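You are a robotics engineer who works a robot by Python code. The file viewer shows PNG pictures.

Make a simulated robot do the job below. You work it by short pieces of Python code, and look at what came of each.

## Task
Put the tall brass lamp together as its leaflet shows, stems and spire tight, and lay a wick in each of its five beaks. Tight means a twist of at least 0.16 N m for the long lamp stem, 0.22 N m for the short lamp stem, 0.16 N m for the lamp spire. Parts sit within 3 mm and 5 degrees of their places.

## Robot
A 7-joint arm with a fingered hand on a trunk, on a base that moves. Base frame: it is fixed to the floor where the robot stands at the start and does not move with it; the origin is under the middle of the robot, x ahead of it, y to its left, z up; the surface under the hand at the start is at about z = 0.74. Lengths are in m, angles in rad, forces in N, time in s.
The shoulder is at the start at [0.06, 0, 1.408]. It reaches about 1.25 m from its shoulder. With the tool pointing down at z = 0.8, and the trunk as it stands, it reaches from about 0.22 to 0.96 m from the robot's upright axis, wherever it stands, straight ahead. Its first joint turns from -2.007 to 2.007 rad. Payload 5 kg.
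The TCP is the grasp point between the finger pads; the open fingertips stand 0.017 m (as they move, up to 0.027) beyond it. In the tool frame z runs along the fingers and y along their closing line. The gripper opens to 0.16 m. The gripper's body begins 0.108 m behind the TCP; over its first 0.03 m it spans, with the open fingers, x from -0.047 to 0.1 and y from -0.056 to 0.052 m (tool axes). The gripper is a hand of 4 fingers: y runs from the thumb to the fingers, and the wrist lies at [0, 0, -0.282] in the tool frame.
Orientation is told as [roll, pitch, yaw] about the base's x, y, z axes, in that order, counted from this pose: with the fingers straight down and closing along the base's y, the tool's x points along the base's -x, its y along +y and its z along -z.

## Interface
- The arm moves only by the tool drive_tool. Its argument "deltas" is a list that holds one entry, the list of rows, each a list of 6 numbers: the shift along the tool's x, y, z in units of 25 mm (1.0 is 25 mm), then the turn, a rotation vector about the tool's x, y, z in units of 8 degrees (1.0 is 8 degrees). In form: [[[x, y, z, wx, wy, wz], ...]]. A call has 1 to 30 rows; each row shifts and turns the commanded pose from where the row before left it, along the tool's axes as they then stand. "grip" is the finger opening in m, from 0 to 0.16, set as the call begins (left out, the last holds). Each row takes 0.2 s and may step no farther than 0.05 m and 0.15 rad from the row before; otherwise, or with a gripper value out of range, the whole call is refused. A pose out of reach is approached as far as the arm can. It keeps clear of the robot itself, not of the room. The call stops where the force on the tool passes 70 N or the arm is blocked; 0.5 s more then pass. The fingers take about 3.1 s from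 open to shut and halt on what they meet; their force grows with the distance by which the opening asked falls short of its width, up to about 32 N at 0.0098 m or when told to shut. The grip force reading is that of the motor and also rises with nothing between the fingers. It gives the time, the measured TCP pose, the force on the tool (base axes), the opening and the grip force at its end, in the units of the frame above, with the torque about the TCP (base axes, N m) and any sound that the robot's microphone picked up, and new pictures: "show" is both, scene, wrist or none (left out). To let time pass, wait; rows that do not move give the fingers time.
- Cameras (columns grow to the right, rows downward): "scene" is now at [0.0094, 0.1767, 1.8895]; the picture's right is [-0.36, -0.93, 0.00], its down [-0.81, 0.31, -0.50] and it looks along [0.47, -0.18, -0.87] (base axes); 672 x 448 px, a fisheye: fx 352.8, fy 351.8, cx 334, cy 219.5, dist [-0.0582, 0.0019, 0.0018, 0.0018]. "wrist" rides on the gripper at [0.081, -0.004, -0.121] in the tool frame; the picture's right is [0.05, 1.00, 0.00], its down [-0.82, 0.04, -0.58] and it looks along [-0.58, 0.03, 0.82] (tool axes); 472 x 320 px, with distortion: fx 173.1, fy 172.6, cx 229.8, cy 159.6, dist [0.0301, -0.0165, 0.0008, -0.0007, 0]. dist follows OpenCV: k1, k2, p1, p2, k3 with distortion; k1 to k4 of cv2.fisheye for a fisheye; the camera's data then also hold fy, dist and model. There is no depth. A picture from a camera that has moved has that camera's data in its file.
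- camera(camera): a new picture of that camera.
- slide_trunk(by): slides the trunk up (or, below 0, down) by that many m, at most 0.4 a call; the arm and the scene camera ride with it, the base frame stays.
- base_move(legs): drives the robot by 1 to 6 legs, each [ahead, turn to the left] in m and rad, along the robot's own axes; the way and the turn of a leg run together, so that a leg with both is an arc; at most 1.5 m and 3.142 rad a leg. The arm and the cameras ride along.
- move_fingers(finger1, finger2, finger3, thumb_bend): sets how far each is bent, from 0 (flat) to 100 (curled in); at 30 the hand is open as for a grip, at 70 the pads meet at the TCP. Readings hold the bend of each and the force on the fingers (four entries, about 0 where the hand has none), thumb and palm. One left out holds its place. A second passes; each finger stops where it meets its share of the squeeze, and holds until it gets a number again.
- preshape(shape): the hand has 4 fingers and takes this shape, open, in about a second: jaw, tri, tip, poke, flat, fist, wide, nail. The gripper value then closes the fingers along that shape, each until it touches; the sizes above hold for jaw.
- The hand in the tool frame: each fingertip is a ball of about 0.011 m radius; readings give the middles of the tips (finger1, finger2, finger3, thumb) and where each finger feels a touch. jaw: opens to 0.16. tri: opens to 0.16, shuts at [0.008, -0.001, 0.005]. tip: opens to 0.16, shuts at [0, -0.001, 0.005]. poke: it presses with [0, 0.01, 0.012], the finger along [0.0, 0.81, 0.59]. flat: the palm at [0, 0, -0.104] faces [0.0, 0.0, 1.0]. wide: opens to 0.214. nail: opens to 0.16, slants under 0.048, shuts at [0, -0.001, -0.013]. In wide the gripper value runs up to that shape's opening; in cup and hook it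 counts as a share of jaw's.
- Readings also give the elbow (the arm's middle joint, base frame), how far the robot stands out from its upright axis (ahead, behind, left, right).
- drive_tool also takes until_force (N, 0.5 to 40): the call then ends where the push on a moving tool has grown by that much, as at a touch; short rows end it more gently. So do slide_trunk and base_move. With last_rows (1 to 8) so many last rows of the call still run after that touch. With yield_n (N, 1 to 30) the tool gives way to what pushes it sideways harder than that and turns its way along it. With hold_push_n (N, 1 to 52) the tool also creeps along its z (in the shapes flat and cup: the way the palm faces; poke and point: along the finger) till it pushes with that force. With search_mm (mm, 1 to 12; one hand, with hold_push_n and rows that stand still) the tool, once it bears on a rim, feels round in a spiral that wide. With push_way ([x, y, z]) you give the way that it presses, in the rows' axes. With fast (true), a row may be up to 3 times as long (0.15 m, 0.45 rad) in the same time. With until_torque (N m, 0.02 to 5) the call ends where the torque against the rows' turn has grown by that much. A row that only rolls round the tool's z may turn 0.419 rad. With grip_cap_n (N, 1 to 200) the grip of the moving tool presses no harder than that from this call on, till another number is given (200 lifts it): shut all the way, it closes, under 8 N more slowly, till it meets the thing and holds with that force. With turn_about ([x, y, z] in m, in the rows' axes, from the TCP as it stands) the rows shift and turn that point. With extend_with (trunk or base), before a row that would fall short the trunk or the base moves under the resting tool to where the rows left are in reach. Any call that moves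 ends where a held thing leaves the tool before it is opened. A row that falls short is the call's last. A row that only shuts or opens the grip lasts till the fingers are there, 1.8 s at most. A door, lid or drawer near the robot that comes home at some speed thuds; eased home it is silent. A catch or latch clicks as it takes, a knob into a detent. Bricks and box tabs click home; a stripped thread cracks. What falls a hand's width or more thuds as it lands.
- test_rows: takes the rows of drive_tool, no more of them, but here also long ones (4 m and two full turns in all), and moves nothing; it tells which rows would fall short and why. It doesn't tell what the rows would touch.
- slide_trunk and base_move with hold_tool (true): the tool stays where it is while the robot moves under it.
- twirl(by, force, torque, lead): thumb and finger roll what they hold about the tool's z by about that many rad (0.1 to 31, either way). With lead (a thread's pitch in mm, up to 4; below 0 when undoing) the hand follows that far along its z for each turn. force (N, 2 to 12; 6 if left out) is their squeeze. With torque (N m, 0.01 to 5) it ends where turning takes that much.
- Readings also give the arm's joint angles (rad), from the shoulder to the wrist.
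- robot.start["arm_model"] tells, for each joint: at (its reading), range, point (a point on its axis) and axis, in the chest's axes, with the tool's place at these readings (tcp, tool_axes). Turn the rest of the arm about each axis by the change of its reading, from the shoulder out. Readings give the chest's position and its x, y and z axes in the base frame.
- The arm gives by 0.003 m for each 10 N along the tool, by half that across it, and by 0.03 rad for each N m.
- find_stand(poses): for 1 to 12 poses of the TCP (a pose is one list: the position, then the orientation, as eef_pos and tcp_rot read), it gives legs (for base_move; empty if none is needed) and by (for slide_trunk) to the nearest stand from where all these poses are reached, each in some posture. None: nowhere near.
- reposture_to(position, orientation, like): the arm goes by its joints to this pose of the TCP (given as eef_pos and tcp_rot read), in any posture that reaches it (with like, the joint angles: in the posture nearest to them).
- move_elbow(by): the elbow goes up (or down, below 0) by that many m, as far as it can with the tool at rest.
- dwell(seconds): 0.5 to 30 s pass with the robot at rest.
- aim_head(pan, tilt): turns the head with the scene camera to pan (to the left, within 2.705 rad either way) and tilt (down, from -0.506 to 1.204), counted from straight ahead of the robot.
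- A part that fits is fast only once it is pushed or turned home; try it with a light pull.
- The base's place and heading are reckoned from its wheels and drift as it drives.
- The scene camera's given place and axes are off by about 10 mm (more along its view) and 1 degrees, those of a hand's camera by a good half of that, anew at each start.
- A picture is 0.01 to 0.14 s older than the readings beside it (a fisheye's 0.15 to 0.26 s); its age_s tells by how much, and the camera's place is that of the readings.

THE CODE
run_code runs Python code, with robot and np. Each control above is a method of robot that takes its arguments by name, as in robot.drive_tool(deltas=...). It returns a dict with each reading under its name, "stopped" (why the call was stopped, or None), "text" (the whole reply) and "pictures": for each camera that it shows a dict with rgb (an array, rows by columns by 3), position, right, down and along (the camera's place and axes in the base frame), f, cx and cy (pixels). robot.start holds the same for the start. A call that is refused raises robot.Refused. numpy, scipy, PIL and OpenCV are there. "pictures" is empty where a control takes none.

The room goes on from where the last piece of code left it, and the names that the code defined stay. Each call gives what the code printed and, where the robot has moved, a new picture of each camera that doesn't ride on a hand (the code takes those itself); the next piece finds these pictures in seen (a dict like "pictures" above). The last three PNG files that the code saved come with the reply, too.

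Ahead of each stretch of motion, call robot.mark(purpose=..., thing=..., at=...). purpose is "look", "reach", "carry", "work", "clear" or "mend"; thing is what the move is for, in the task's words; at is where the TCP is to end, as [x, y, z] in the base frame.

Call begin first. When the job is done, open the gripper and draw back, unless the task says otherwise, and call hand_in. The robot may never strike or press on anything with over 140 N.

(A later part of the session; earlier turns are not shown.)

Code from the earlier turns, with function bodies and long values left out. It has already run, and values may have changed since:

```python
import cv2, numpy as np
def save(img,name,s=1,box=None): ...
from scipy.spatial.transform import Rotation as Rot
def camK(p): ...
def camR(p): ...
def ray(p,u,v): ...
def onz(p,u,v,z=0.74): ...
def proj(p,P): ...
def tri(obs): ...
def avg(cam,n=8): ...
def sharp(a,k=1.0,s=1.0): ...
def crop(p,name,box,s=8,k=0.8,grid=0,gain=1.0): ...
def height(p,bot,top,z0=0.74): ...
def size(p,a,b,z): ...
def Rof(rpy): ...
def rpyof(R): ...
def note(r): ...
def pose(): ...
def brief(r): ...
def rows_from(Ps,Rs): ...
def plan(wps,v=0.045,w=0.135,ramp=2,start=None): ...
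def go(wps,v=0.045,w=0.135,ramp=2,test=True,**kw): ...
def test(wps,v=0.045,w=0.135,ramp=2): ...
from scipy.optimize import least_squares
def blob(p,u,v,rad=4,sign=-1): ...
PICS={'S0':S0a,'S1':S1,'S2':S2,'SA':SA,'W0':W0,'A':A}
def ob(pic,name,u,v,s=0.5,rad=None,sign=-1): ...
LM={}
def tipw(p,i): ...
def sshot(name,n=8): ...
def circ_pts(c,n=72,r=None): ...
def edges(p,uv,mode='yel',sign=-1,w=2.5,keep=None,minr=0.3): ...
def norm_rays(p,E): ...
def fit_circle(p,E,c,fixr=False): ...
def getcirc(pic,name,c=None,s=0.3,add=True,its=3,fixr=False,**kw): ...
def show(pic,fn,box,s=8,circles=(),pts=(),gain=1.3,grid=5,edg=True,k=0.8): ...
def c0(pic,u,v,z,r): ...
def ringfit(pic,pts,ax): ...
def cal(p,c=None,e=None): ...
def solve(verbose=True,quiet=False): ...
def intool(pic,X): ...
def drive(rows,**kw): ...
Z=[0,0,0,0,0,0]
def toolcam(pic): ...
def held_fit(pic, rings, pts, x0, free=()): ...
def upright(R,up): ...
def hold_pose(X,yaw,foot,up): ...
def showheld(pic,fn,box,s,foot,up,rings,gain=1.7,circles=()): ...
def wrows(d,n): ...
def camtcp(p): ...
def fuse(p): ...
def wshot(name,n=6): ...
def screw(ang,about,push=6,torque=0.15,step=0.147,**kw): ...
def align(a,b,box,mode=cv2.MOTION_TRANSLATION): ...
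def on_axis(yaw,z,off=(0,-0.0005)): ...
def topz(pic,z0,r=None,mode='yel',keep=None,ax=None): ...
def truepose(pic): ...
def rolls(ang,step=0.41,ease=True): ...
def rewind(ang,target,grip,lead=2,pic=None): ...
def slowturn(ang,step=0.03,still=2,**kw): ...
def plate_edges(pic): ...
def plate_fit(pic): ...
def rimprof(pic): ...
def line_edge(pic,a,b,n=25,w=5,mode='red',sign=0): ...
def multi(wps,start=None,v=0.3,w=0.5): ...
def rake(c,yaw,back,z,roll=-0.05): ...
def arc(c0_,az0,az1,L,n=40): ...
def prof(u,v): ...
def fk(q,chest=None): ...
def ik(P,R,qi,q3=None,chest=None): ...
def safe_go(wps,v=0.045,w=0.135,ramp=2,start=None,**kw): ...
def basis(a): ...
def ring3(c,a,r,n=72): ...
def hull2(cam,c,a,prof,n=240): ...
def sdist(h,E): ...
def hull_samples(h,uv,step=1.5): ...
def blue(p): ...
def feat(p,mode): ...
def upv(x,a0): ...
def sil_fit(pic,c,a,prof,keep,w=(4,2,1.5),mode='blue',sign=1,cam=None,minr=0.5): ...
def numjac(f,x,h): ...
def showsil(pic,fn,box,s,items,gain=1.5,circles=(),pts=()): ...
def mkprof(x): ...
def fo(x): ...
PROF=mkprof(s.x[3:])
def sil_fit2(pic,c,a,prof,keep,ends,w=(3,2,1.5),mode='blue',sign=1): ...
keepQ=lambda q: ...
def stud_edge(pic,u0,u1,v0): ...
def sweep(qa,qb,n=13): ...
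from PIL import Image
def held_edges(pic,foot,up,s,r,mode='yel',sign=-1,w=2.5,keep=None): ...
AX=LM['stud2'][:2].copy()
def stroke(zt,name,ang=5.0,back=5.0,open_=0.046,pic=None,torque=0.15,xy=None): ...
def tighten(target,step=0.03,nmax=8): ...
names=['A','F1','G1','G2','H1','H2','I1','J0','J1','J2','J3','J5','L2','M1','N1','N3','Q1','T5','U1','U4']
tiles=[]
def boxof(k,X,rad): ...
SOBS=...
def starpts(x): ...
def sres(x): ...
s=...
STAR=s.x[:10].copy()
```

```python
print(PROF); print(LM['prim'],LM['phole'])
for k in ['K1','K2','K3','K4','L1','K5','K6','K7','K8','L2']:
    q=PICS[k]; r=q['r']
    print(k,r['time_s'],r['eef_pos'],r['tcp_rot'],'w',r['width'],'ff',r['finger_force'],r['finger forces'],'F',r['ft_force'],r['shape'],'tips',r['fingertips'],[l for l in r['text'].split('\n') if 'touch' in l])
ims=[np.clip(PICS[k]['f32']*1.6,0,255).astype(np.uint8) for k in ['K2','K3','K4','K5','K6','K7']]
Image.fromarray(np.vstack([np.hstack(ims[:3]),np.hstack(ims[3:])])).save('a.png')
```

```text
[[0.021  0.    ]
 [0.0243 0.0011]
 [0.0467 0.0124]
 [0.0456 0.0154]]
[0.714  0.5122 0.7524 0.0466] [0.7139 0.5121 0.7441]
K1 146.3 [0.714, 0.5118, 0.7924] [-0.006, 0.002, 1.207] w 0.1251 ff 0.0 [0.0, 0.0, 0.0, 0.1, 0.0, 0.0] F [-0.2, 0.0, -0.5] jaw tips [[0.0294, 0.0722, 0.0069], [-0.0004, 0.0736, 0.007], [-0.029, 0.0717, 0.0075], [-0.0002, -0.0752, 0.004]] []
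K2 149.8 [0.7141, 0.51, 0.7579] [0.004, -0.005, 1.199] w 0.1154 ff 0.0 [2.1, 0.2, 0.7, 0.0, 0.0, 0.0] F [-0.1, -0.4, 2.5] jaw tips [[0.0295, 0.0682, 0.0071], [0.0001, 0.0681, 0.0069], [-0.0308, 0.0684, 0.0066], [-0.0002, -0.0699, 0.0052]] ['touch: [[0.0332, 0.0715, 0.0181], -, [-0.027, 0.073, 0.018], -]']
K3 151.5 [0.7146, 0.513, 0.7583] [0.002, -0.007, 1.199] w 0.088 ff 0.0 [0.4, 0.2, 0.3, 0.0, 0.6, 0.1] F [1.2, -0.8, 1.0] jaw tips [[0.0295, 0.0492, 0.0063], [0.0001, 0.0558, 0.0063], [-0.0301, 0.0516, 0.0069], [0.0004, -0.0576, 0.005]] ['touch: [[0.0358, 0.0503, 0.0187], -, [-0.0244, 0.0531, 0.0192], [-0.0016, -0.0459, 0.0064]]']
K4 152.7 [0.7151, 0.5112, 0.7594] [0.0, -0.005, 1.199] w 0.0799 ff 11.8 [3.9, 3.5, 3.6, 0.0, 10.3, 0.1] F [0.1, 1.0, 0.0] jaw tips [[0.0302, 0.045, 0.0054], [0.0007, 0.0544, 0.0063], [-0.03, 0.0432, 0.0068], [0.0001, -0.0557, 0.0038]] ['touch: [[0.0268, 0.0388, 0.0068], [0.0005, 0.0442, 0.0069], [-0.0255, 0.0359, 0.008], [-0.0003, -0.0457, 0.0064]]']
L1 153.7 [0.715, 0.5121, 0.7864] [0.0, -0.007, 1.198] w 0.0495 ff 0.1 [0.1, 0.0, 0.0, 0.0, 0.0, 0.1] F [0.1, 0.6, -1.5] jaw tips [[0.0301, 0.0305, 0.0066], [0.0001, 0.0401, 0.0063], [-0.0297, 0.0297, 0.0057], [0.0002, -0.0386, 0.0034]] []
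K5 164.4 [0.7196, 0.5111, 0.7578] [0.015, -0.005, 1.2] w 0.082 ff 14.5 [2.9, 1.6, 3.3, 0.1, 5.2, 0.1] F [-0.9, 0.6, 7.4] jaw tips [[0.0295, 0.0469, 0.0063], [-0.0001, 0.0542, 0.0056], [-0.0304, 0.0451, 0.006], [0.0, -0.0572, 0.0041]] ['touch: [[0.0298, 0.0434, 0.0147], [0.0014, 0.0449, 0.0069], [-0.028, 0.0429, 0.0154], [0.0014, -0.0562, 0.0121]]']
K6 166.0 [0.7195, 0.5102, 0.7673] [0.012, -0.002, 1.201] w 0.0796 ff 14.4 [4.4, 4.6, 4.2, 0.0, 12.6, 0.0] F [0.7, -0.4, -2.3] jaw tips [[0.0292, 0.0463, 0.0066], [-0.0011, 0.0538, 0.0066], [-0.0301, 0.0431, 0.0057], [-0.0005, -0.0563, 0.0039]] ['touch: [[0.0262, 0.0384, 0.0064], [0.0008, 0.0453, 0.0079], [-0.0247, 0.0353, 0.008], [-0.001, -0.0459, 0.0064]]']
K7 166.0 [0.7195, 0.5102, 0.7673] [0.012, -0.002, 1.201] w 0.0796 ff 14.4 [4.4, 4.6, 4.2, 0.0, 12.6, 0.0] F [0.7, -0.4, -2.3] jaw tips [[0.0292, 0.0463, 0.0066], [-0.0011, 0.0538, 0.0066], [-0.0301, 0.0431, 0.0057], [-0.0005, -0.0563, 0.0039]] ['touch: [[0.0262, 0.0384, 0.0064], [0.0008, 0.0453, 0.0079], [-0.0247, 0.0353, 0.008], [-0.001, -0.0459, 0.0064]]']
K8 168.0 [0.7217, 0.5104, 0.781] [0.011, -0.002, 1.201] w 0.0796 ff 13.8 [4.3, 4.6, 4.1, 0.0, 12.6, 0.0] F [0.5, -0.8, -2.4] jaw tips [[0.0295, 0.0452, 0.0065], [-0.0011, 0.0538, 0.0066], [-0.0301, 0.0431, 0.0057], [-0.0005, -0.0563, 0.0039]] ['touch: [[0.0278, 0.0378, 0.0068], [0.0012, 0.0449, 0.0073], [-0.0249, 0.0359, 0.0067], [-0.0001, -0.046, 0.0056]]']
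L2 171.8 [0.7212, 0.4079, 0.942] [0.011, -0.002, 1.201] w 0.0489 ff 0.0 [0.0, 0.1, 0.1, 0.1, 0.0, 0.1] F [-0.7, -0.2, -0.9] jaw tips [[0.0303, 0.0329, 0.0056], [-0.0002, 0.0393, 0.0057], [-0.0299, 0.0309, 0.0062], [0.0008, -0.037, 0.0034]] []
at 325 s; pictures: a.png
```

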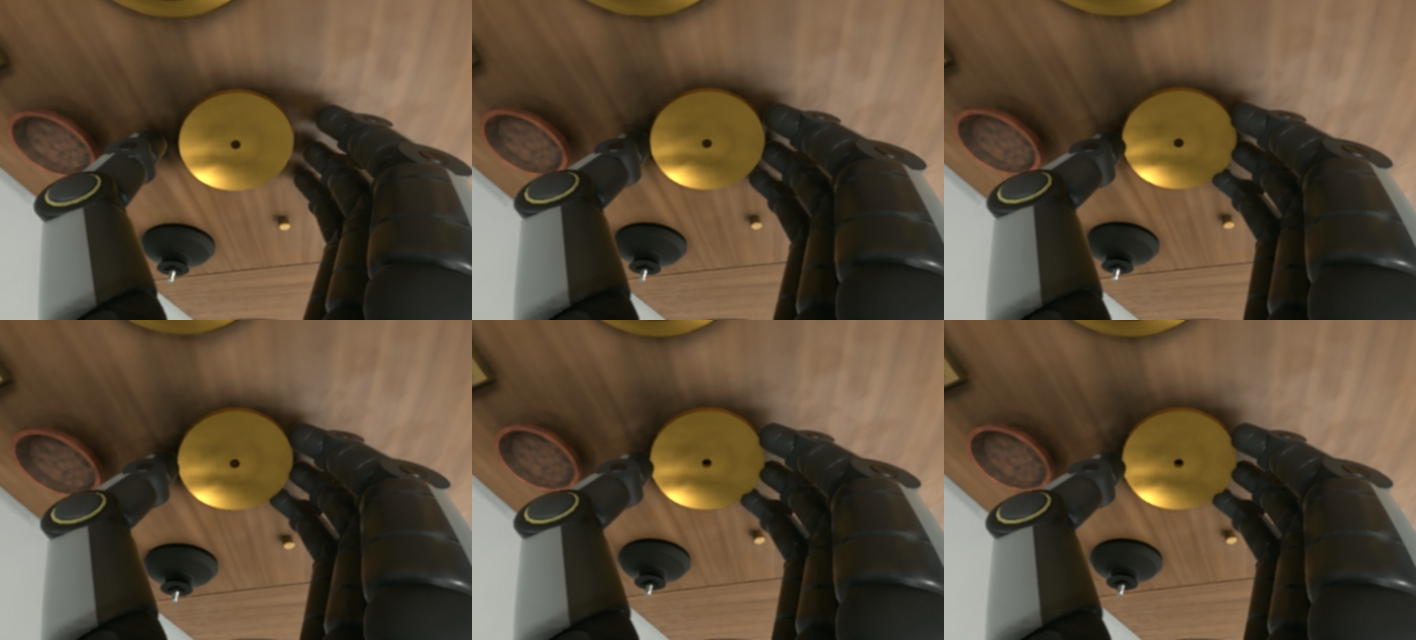

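```python
for k in ['A','B','C','K1','K2','K3','K4','L1','T1','T2','U5']:
    r=PICS[k].get('r')
    if r: print(k,r['shape'],r['width'],r['bend'],[t[1:] for t in r['fingertips']])
print(robot.start['bend'],robot.start['fingertips'])
ims=[]
show('K1','a.png',(0,60,472,320),s=3,gain=2,grid=20,edg=False)
```

```text
A tip 0.1599 [3.0, 30.0, 3.0, 26.0] [[0.1222, -0.0118], [0.0902, 0.006], [0.1221, -0.0121], [-0.0931, 0.0038]]
B tip 0.0749 [5.0, 51.0, 5.0, 51.0] [[0.1201, -0.0097], [0.0483, 0.0063], [0.1201, -0.0096], [-0.0497, 0.0052]]
C tip 0.0752 [5.0, 51.0, 5.0, 51.0] [[0.1201, -0.0097], [0.0483, 0.0063], [0.1201, -0.0096], [-0.0497, 0.0052]]
K1 jaw 0.1251 [39.0, 39.0, 39.0, 39.0] [[0.0722, 0.0069], [0.0736, 0.007], [0.0717, 0.0075], [-0.0752, 0.004]]
K2 jaw 0.1154 [41.0, 41.0, 41.0, 42.0] [[0.0682, 0.0071], [0.0681, 0.0069], [0.0684, 0.0066], [-0.0699, 0.0052]]
K3 jaw 0.088 [51.0, 47.0, 49.0, 48.0] [[0.0492, 0.0063], [0.0558, 0.0063], [0.0516, 0.0069], [-0.0576, 0.005]]
K4 jaw 0.0799 [53.0, 48.0, 54.0, 48.0] [[0.045, 0.0054], [0.0544, 0.0063], [0.0432, 0.0068], [-0.0557, 0.0038]]
L1 jaw 0.0495 [60.0, 55.0, 60.0, 57.0] [[0.0305, 0.0066], [0.0401, 0.0063], [0.0297, 0.0057], [-0.0386, 0.0034]]
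T1 tip 0.0695 [1.0, 53.0, 2.0, 53.0] [[0.1252, -0.015], [0.045, 0.0055], [0.1259, -0.0154], [-0.048, 0.0038]]
T2 tip 0.0527 [1.0, 57.0, 2.0, 57.0] [[0.1252, -0.015], [0.0362, 0.0056], [0.1229, -0.0131], [-0.0397, 0.0049]]
U5 tip 0.0313 [16.0, 63.0, 27.0, 62.0] [[0.1053, -0.0002], [0.0251, 0.0059], [0.0936, 0.0055], [-0.0263, 0.0022]]
[30.0, 30.0, 30.0, 30.0] [[0.0306, 0.0904, 0.0076], [0.0003, 0.09, 0.007], [-0.0302, 0.0891, 0.0068], [-0.0003, -0.0919, 0.0037]]
at 325 s; pictures: a.png
```

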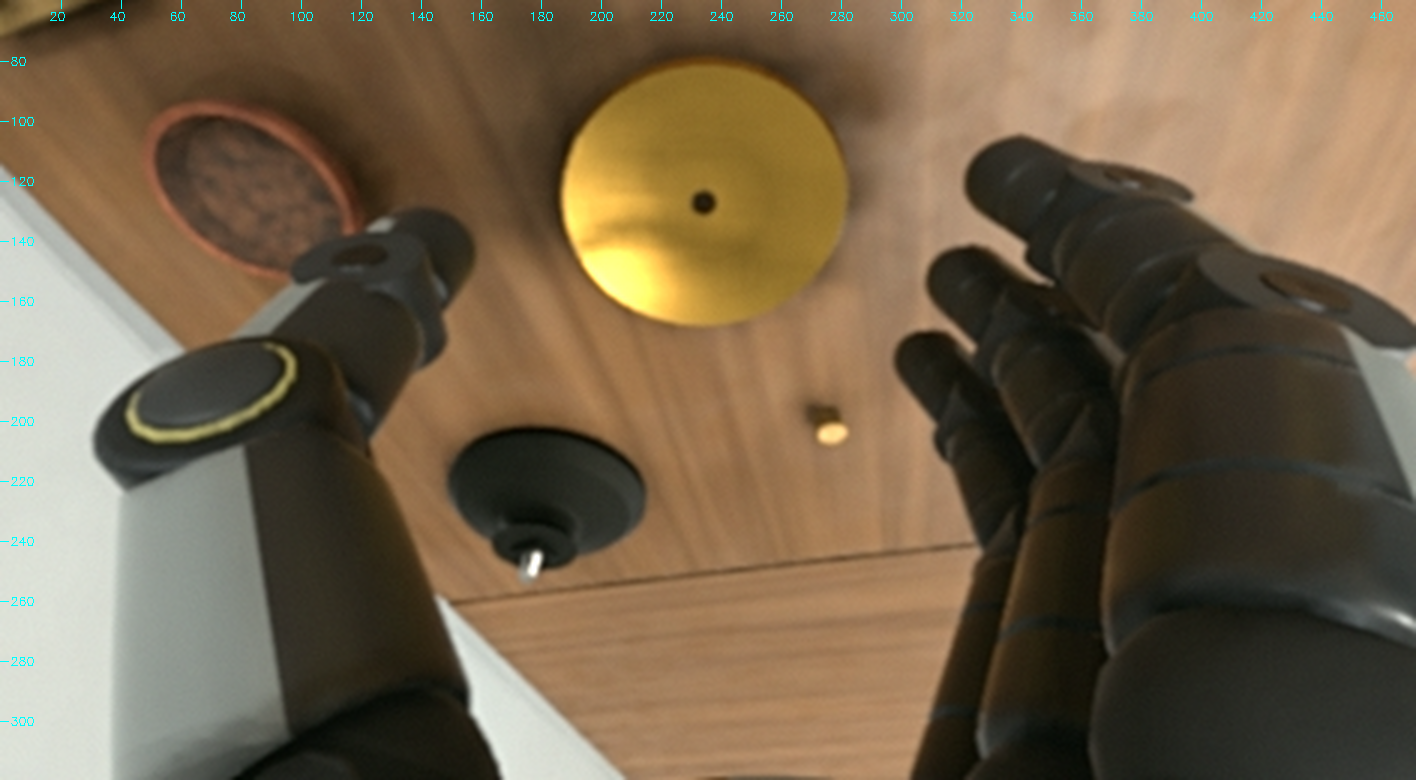

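```python
YD=float(STAR[2]-np.pi/2); DC=STAR[:2].copy(); uD=np.array([np.cos(STAR[2]),np.sin(STAR[2])])
PD=DC+0.006*uD
robot.mark(purpose='clear',thing='short lamp stem',at=[0.69,0.352,1.02])
P,R=truepose('U5')
rows,Y=plan([([*AX,1.0],[0,0,-3.40]),([0.66,0.36,1.035],[0,0,-3.0]),([0.51,0.389,1.0],[0.01,0,YD])],v=0.04,w=0.14,start=(P,R))
rows=[Z]*2+rows; t=robot.test_rows(deltas=[rows]); print(len(rows),t['text'])
if t['text'].startswith('every'):
    r=drive(rows,grip=0.09)
    robot.mark(purpose='reach',thing='star oil dish',at=[*map(float,PD),0.758])
    r=note(robot.move_fingers(finger1=45,finger2=28,finger3=45,thumb_bend=36)); brief(r); print(r['fingertips'],r['bend'],r['shape'])
    wshot('V0'); save(PICS['V0']['rgb'],'a.png',2)
```

```text
18 every row is in reach
fingertips at the last pose, as now bent (base frame): [[0.618, 0.414, 1.0], [0.536, 0.389, 0.993], [0.603, 0.355, 0.995], [0.485, 0.391, 0.996]]
t 330.2 stop None pos [0.5117, 0.3904, 0.9991] rot [0.006, 0.002, -1.622] F [0.7, 0.2, 0.0] T [-0.01, 0.02, -0.01] w 0.088 ff 0.1 q [-0.553, 0.401, 0.199, 1.943, -0.113, 0.801, 0.867]
   | joints allow a turn about the tool's z of: [3.142, -4.712]
t 331.5 stop None pos [0.5118, 0.3904, 0.9994] rot [0.005, 0.004, -1.627] F [0.2, 0.3, 0.3] T [0.01, 0.0, -0.02] w 0.1565 ff 0.0 q [-0.553, 0.403, 0.199, 1.941, -0.112, 0.801, 0.869]
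   | mean force: [-0.13, -0.12, 0.01]
[[0.0301, 0.0882, 0.0058], [0.0007, 0.0775, 0.0082], [-0.0298, 0.1041, 0.0011], [0.0001, -0.081, 0.0046]] [31.0, 36.0, 18.0, 35.0] fingers
at 331 s; pictures: scene, a.png
```

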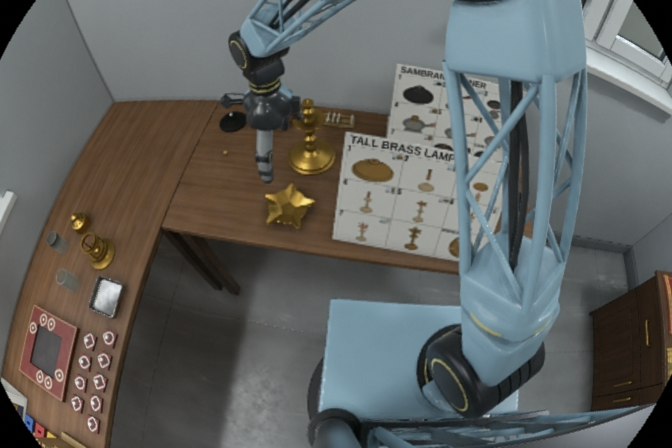

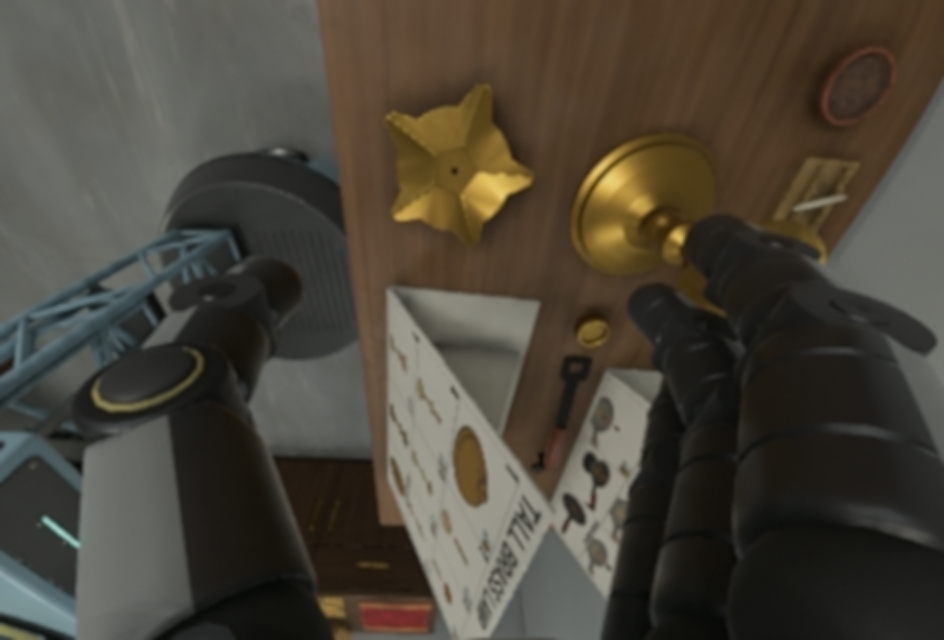

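```python
r=safe_go([([*PD,0.87],[0.01,0,YD]),([*PD,0.797],[0.01,0,YD])],v=0.035,start=truepose('V0'))
print(r['fingertips'],r['bend'],r['shape'])
wshot('V1'); show('V1','a.png',(100,20,380,240),s=5,gain=1.5,grid=10,edg=False,pts=np.vstack(list(starpts(STAR).values())))
```

```text
t 333.5 stop None pos [0.5073, 0.3858, 0.7965] rot [0.015, 0.0, -1.609] F [0.5, 0.7, 0.3] T [0.02, 0.02, 0.0] w 0.1294 ff 0.1 q [-0.623, 0.707, 0.119, 2.007, -0.211, 0.429, 0.942]
   | joints allow a turn about the tool's z of: [3.142, -4.712]
[[0.0291, 0.0606, 0.0059], [-0.0007, 0.0936, 0.0046], [-0.0298, 0.1041, 0.0011], [0.0001, -0.0807, 0.0039]] [45.0, 28.0, 18.0, 35.0] fingers
at 334 s; pictures: scene, a.png
```

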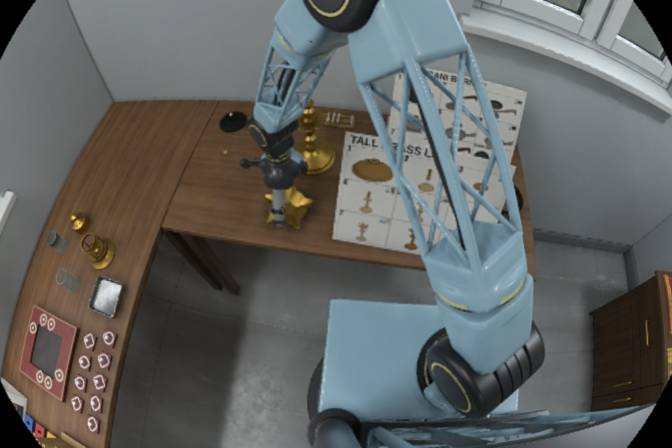

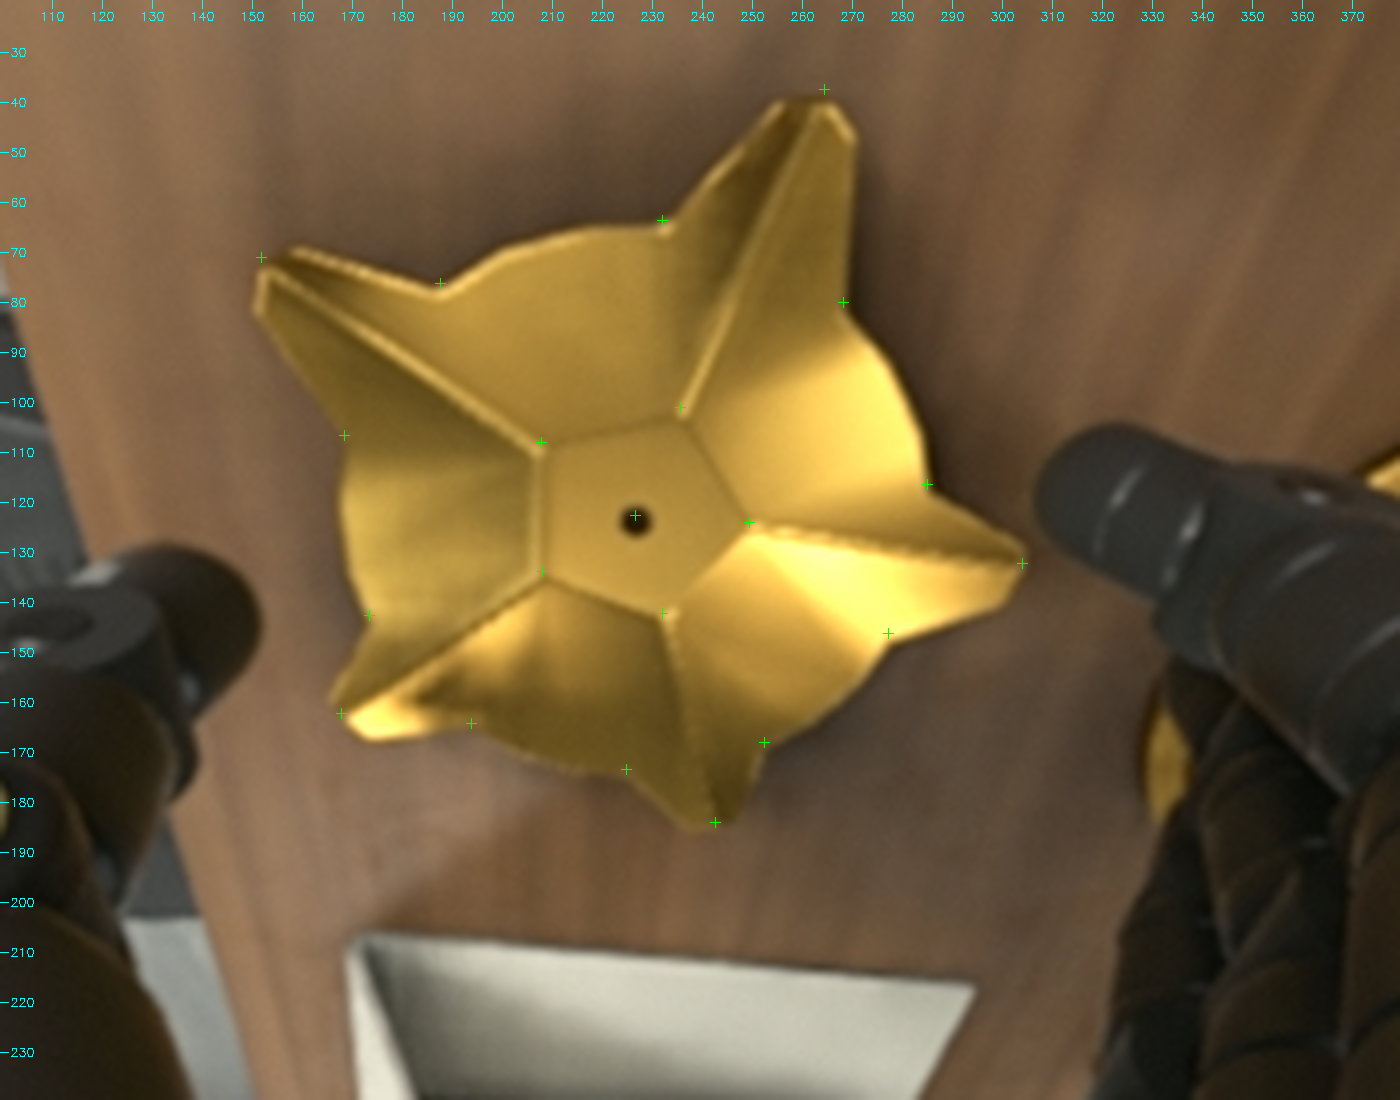

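```python
SOBS['V1']=dict(f=[(236,102.8),(249.7,125),(232.7,143.2),(208,135),(207.5,109.3)],t=[(263.3,39.5),(304,132.5),(242.3,185),(167.8,163),(152,72.5)],n=[(233,64.8),(268.8,82),(285,117.5),(277.5,147.5),(252.8,169.5),(224.7,174.7),(194,165.7),(173.3,144),(168.8,108),(187.7,77.2)],h=[(226.7,123.8)])
s=least_squares(sres,np.r_[STAR,np.zeros(2*len(SOBS))],x_scale=np.r_[[.001]*2,.01,[.001]*6,.01,[1]*(2*len(SOBS))],loss='soft_l1')
print(s.x,np.sqrt((s.fun**2).mean()),np.sqrt(np.diag(np.linalg.pinv(s.jac.T@s.jac)))[:10]*.5); STAR=s.x[:10].copy()
Xh=onz(cal(PICS['V1']),226.7,123.8,STAR[4]); print(Xh,intool('V1',Xh),truepose('V1')[0])
r=note(robot.move_fingers(finger3=45)); print(r['fingertips'],r['bend'],r['finger forces'])
```

```text
[ 0.4997  0.3888 -0.042   0.0238  0.7443  0.0769  0.7568  0.0554  0.76    0.2927  0.2367  0.8961  0.1989 -0.9837  0.2696  0.5772 -0.0973 -0.2568 -0.1682
  0.68  ] 0.5099271772922145 [0.0004 0.0003 0.0014 0.0002 0.0008 0.0002 0.0007 0.0002 0.0007 0.0018]
[0.4995 0.3881 0.7443] [ 0.0015 -0.0077  0.0518] [0.5064 0.3863 0.7963]
[[0.0291, 0.0606, 0.0059], [-0.0007, 0.0936, 0.0046], [-0.0298, 0.0924, 0.0049], [0.0001, -0.0807, 0.0039]] [45.0, 28.0, 28.0, 35.0] [0.0, 0.0, 0.1, 0.1, 0.0, 0.0]
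at 335 s; pictures: scene
```

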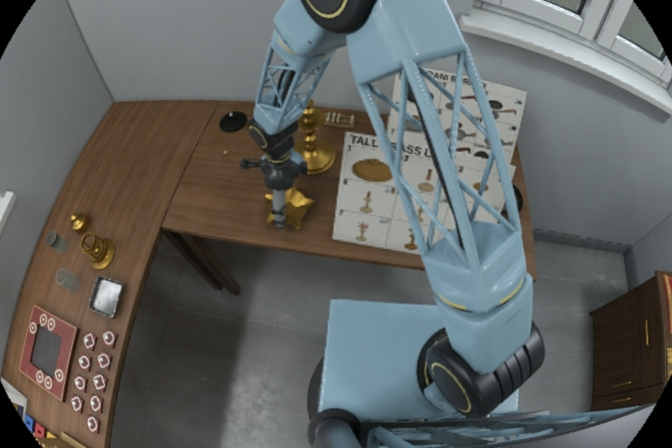

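```python
DC=Xh[:2].copy(); PD=DC+0.006*uD
P,R=truepose('V1'); Rt=Rof([0.011,0,YD])
Ps=[P,np.r_[(P[:2]+PD)/2,0.792]]+[np.r_[PD,z] for z in (0.787,0.782,0.777,0.772,0.767,0.763,0.761,0.7595,0.7585,0.7575,0.7565,0.7555,0.7545)]
r=drive(rows_from(Ps,[R]+[Rt]*(len(Ps)-1)),until_force=2.0,grip_cap_n=10)
print(r['fingertips'],r['bend'],r['finger forces'])
wshot('V2'); show('V2','a.png',(80,20,420,260),s=4,gain=1.6,grid=10,edg=False,pts=np.vstack(list(starpts(STAR).values())))
```

```text
t 338.1 stop stopped in row 14: the force on the tool changed by as much as was asked; the commanded pose now lies on the row's line, as far along as the tool got pos [0.5059, 0.3897, 0.7585] rot [0.014, 0.0, -1.609] F [-0.6, -0.2, 2.5] T [-0.04, 0.18, 0.0] w 0.1288 ff 1.4 q [-0.642, 0.777, 0.098, 1.995, -0.216, 0.372, 0.951]
   | touch: [-, -, [-0.03, 0.0713, 0.0192], [0.0003, -0.0844, 0.017]]
   | joints allow a turn about the tool's z of: [3.142, -4.712]
   | stopped in row 14: the force on the tool changed by as much as was asked; the commanded pose now lies on the row's line, as far along as the tool got
[[0.0291, 0.0606, 0.0059], [-0.0007, 0.0936, 0.0046], [-0.0304, 0.0668, 0.0066], [-0.0002, -0.0804, 0.0052]] [45.0, 28.0, 42.0, 37.0] [0.0, 0.0, 0.3, 0.1, 2.1, 0.0]
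at 338 s; pictures: scene, a.png
```

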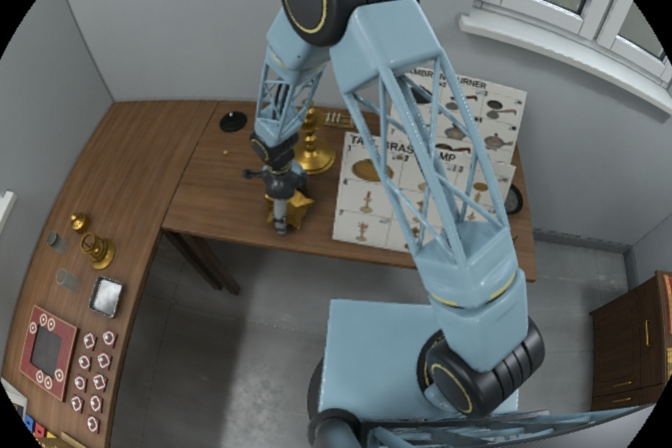

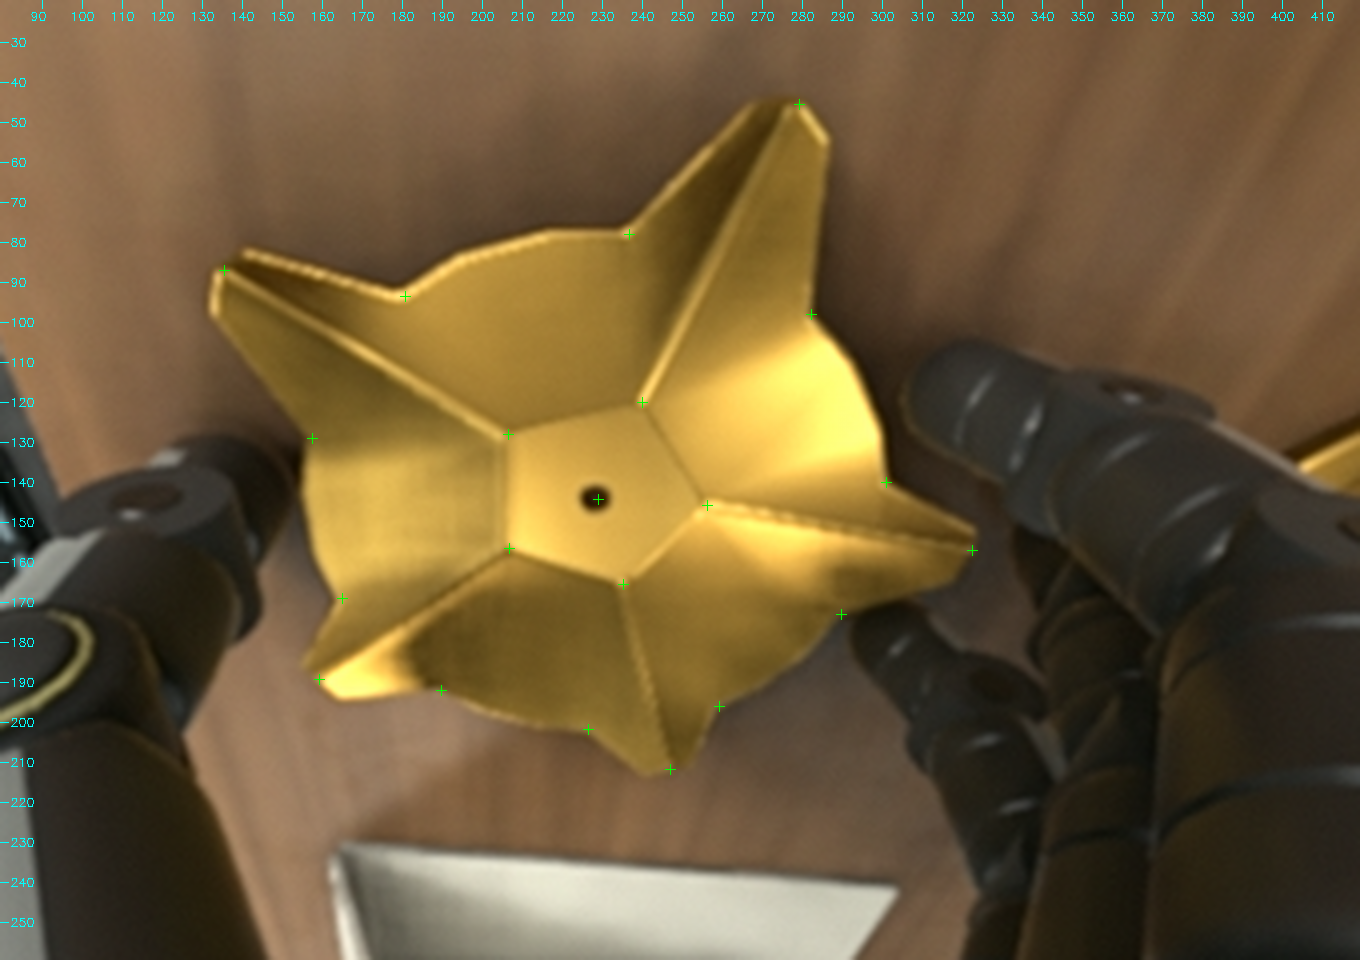

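```python
def fstate(r): print(r['time_s'],r['fingertips'],r['bend'],r['finger forces'],'F',r['ft_force'],[l for l in r['text'].split('\n') if 'touch' in l or 'sound' in l or 'mean' in l])
r=note(robot.move_fingers(finger1=55,finger3=55,thumb_bend=45)); fstate(r)
r=note(robot.dwell(seconds=0.6)); fstate(r)
wshot('V3'); show('V3','a.png',(80,20,420,260),s=4,gain=1.6,grid=10,edg=False,pts=np.vstack(list(starpts(STAR).values())))
```

```text
339.1 [[0.0303, 0.0456, 0.0075], [-0.0007, 0.0936, 0.0046], [-0.0298, 0.0619, 0.0077], [-0.0001, -0.0788, 0.0049]] [52.0, 28.0, 45.0, 38.0] [0.7, 0.0, 2.3, 0.1, 1.0, 0.1] F [0.5, 0.9, 2.8] ['mean force: [0.45, 0.24, 3.21]', 'touch: [[0.0267, 0.0387, 0.0011], -, [-0.0288, 0.0653, 0.0203], [-0.0001, -0.0785, 0.0171]]']
339.8 [[0.0306, 0.0451, 0.0072], [-0.0007, 0.0936, 0.0046], [-0.0298, 0.0619, 0.0077], [-0.0001, -0.0788, 0.0049]] [53.0, 28.0, 45.0, 38.0] [1.2, 0.1, 2.1, 0.0, 1.0, 0.0] F [0.6, -0.2, 2.6] ['mean force: [0.69, 0.0, 2.88]', 'touch: [[0.0275, 0.039, 0.0041], -, [-0.0293, 0.0649, 0.0204], [-0.0002, -0.0788, 0.016]]']
at 340 s; pictures: scene, a.png
```

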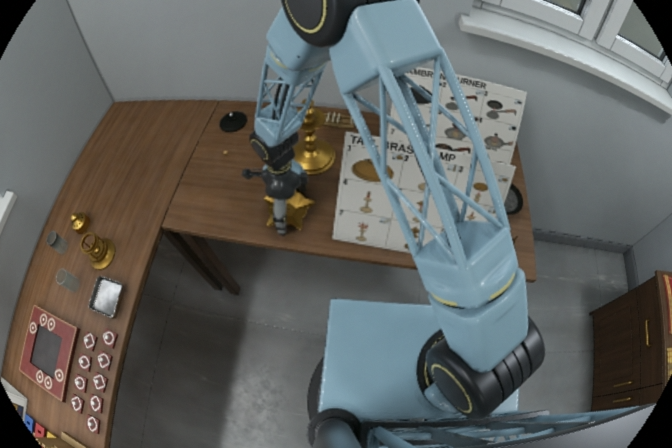

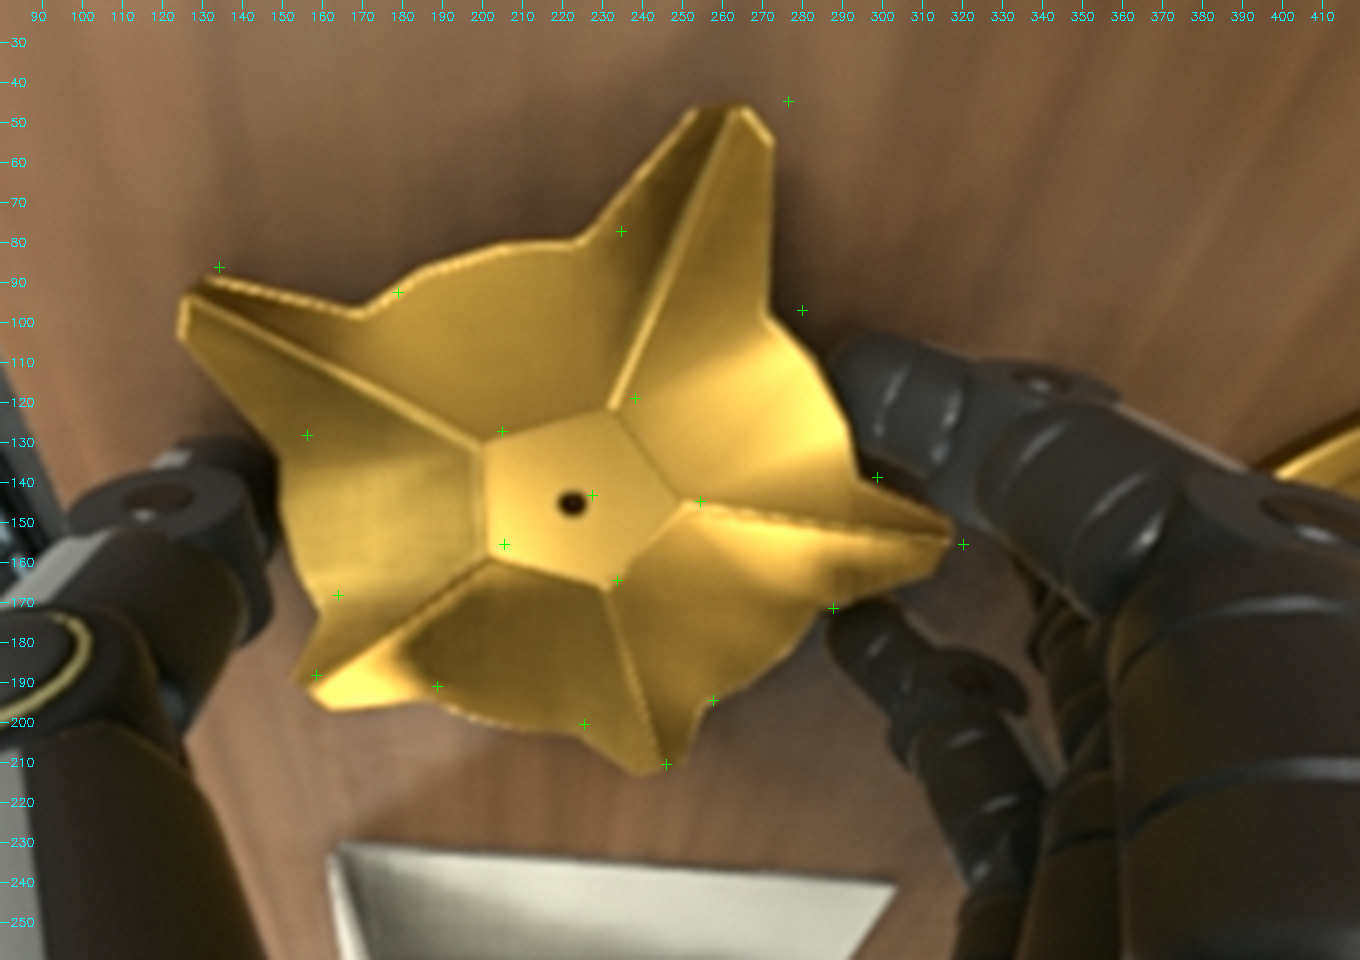

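```python
P,R=pose()
r=drive(rows_from([P,P+[0,0,0.001]],[R,R@Rot.from_rotvec([0,0.004,0]).as_matrix()])+[Z]); fstate(r)
r=note(robot.move_fingers(finger3=56,thumb_bend=43)); fstate(r)
r=note(robot.dwell(seconds=0.5)); fstate(r)
wshot('V4'); show('V4','a.png',(80,20,420,260),s=4,gain=1.6,grid=10,edg=False,pts=np.vstack(list(starpts(STAR).values())))
```

```text
t 341.0 stop None pos [0.5046, 0.3888, 0.7585] rot [0.017, 0.0, -1.609] F [0.7, 0.3, 1.7] T [-0.05, -0.02, 0.01] w 0.1113 ff 1.1 q [-0.648, 0.775, 0.094, 1.995, -0.218, 0.37, 0.955]
   | touch: [[0.0262, 0.0367, 0.0007], -, [-0.0291, 0.0616, 0.0193], [0.0003, -0.0729, 0.0078]]
   | joints allow a turn about the tool's z of: [3.142, -4.712]
341.0 [[0.0309, 0.044, 0.0072], [-0.0007, 0.0936, 0.0046], [-0.0294, 0.0589, 0.0074], [-0.0001, -0.0788, 0.0049]] [53.0, 28.0, 46.0, 38.0] [1.2, 0.0, 1.0, 0.0, 1.0, 0.0] F [0.7, 0.3, 1.7] ['touch: [[0.0262, 0.0367, 0.0007], -, [-0.0291, 0.0616, 0.0193], [0.0003, -0.0729, 0.0078]]']
342.0 [[0.0309, 0.044, 0.0072], [-0.0007, 0.0936, 0.0046], [-0.0303, 0.0565, 0.0065], [-0.0001, -0.0781, 0.0043]] [53.0, 28.0, 47.0, 40.0] [2.3, 0.0, 2.9, 0.0, 1.1, 0.1] F [-0.8, 1.5, 3.8] ['mean force: [0.42, 0.38, 0.84]', 'touch: [[0.029, 0.0411, 0.0089], -, [-0.0296, 0.0579, 0.0191], [0.0016, -0.066, -0.0034]]']
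342.5 [[0.0309, 0.044, 0.0072], [-0.0007, 0.0936, 0.0046], [-0.0303, 0.0565, 0.0065], [-0.0001, -0.0781, 0.0043]] [53.0, 28.0, 47.0, 40.0] [2.4, 0.0, 2.0, 0.1, 1.1, 0.1] F [-0.5, 0.7, 2.7] ['mean force: [-0.36, 1.91, 2.38]', 'touch: [[0.0289, 0.0412, 0.009], -, [-0.03, 0.0588, 0.0188], [0.0014, -0.0661, -0.0012]]']
at 343 s; pictures: scene, a.png
```

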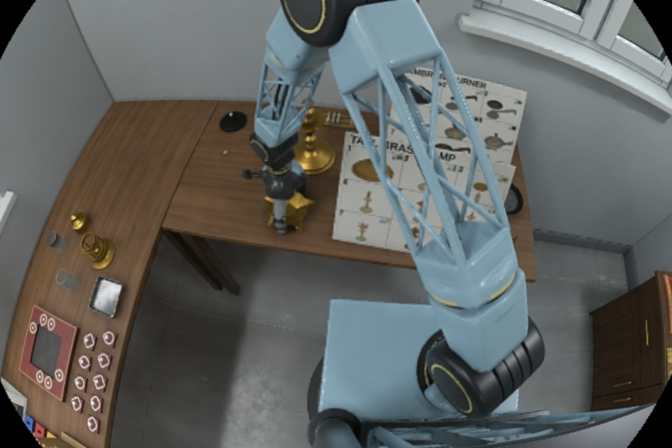

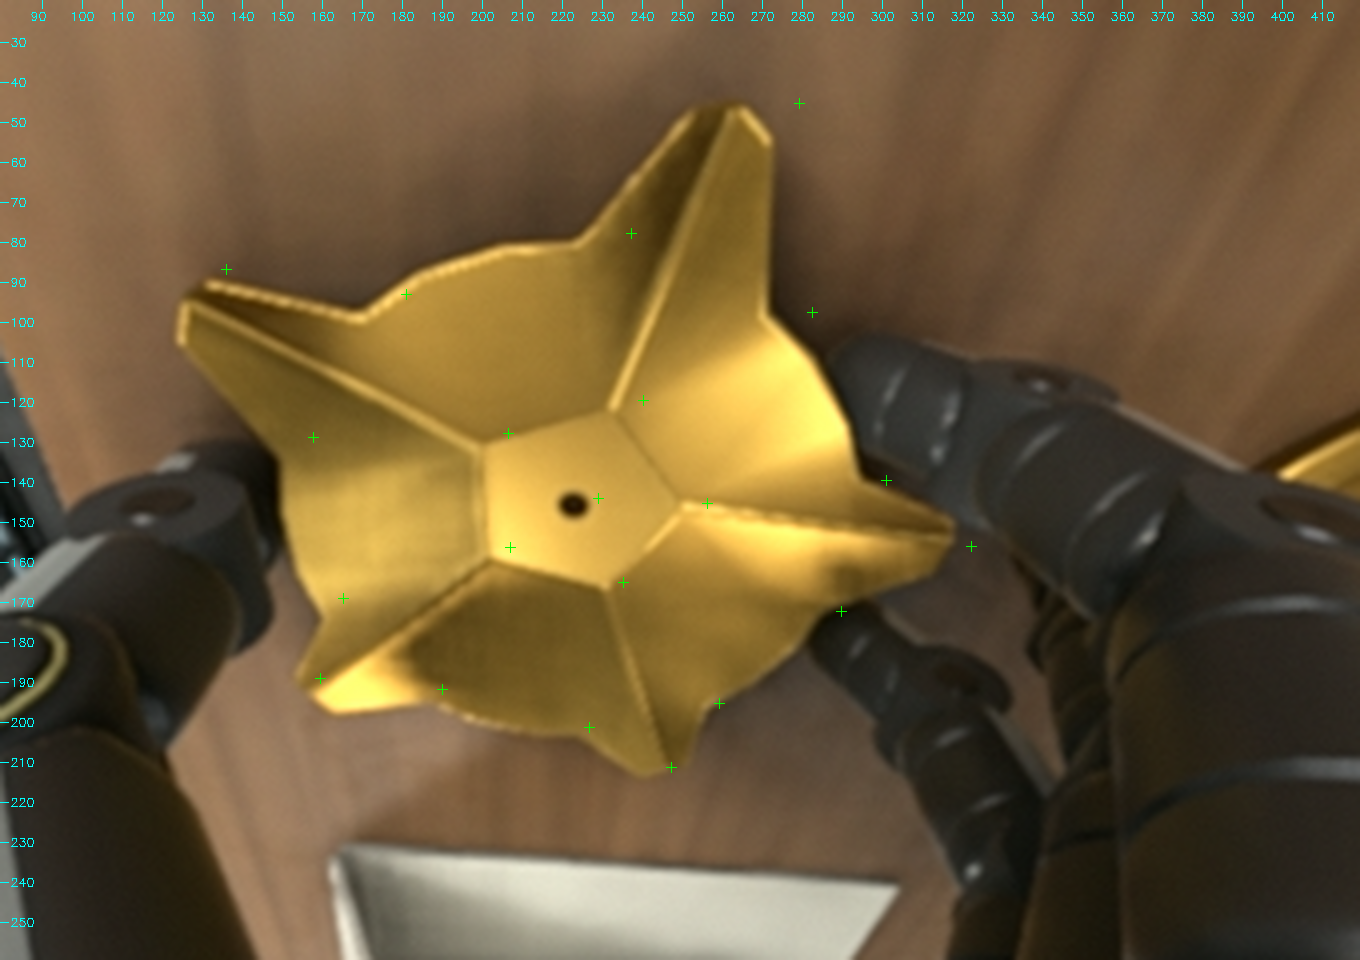

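```python
r=drive(wrows([0,0,0.0016],1)+[Z],grip_cap_n=13); fstate(r)
r=note(robot.move_fingers(finger1=57,finger3=56,thumb_bend=46)); fstate(r)
r=note(robot.dwell(seconds=0.5)); fstate(r)
wshot('V5'); show('V5','a.png',(80,20,420,260),s=4,gain=1.6,grid=10,edg=False,pts=np.vstack(list(starpts(STAR).values())))
```

```text
t 343.7 stop None pos [0.5045, 0.3883, 0.7589] rot [0.016, -0.003, -1.609] F [0.7, -1.0, -1.1] T [-0.01, 0.0, 0.0] w 0.1103 ff 1.0 q [-0.646, 0.773, 0.094, 1.997, -0.216, 0.37, 0.955]
   | touch: [[0.0274, 0.0379, 0.0007], -, -, [0.0008, -0.0661, -0.0028]]
   | joints allow a turn about the tool's z of: [3.142, -4.712]
343.7 [[0.0309, 0.044, 0.0072], [-0.0007, 0.0936, 0.0046], [-0.0303, 0.0565, 0.0065], [-0.0001, -0.0781, 0.0043]] [53.0, 28.0, 47.0, 40.0] [1.2, 0.0, 0.1, 0.0, 1.2, 0.0] F [0.7, -1.0, -1.1] ['touch: [[0.0274, 0.0379, 0.0007], -, -, [0.0008, -0.0661, -0.0028]]']
344.6 [[0.0295, 0.0379, 0.0057], [-0.0007, 0.0936, 0.0046], [-0.0304, 0.048, 0.0065], [0.001, -0.0725, 0.0054]] [57.0, 28.0, 51.0, 44.0] [2.2, 0.0, 3.1, 0.1, 5.3, 0.0] F [-0.1, -0.2, -0.8] ['mean force: [-0.45, -0.36, -1.6]', 'touch: [[0.0259, 0.0387, -0.0075], -, [-0.028, 0.0451, -0.0041], [-0.0004, -0.0617, -0.0011]]']
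345.1 [[0.03, 0.0374, 0.0066], [-0.0007, 0.0936, 0.0046], [-0.0304, 0.048, 0.0065], [0.001, -0.0725, 0.0054]] [57.0, 28.0, 51.0, 45.0] [1.8, 0.0, 3.1, 0.1, 5.1, 0.0] F [-0.3, -0.1, -2.3] ['mean force: [-0.06, 0.35, -2.37]', 'touch: [[0.026, 0.0388, -0.009], -, [-0.0273, 0.0453, -0.0038], [0.0001, -0.0604, -0.0026]]']
at 345 s; pictures: scene, a.png
```

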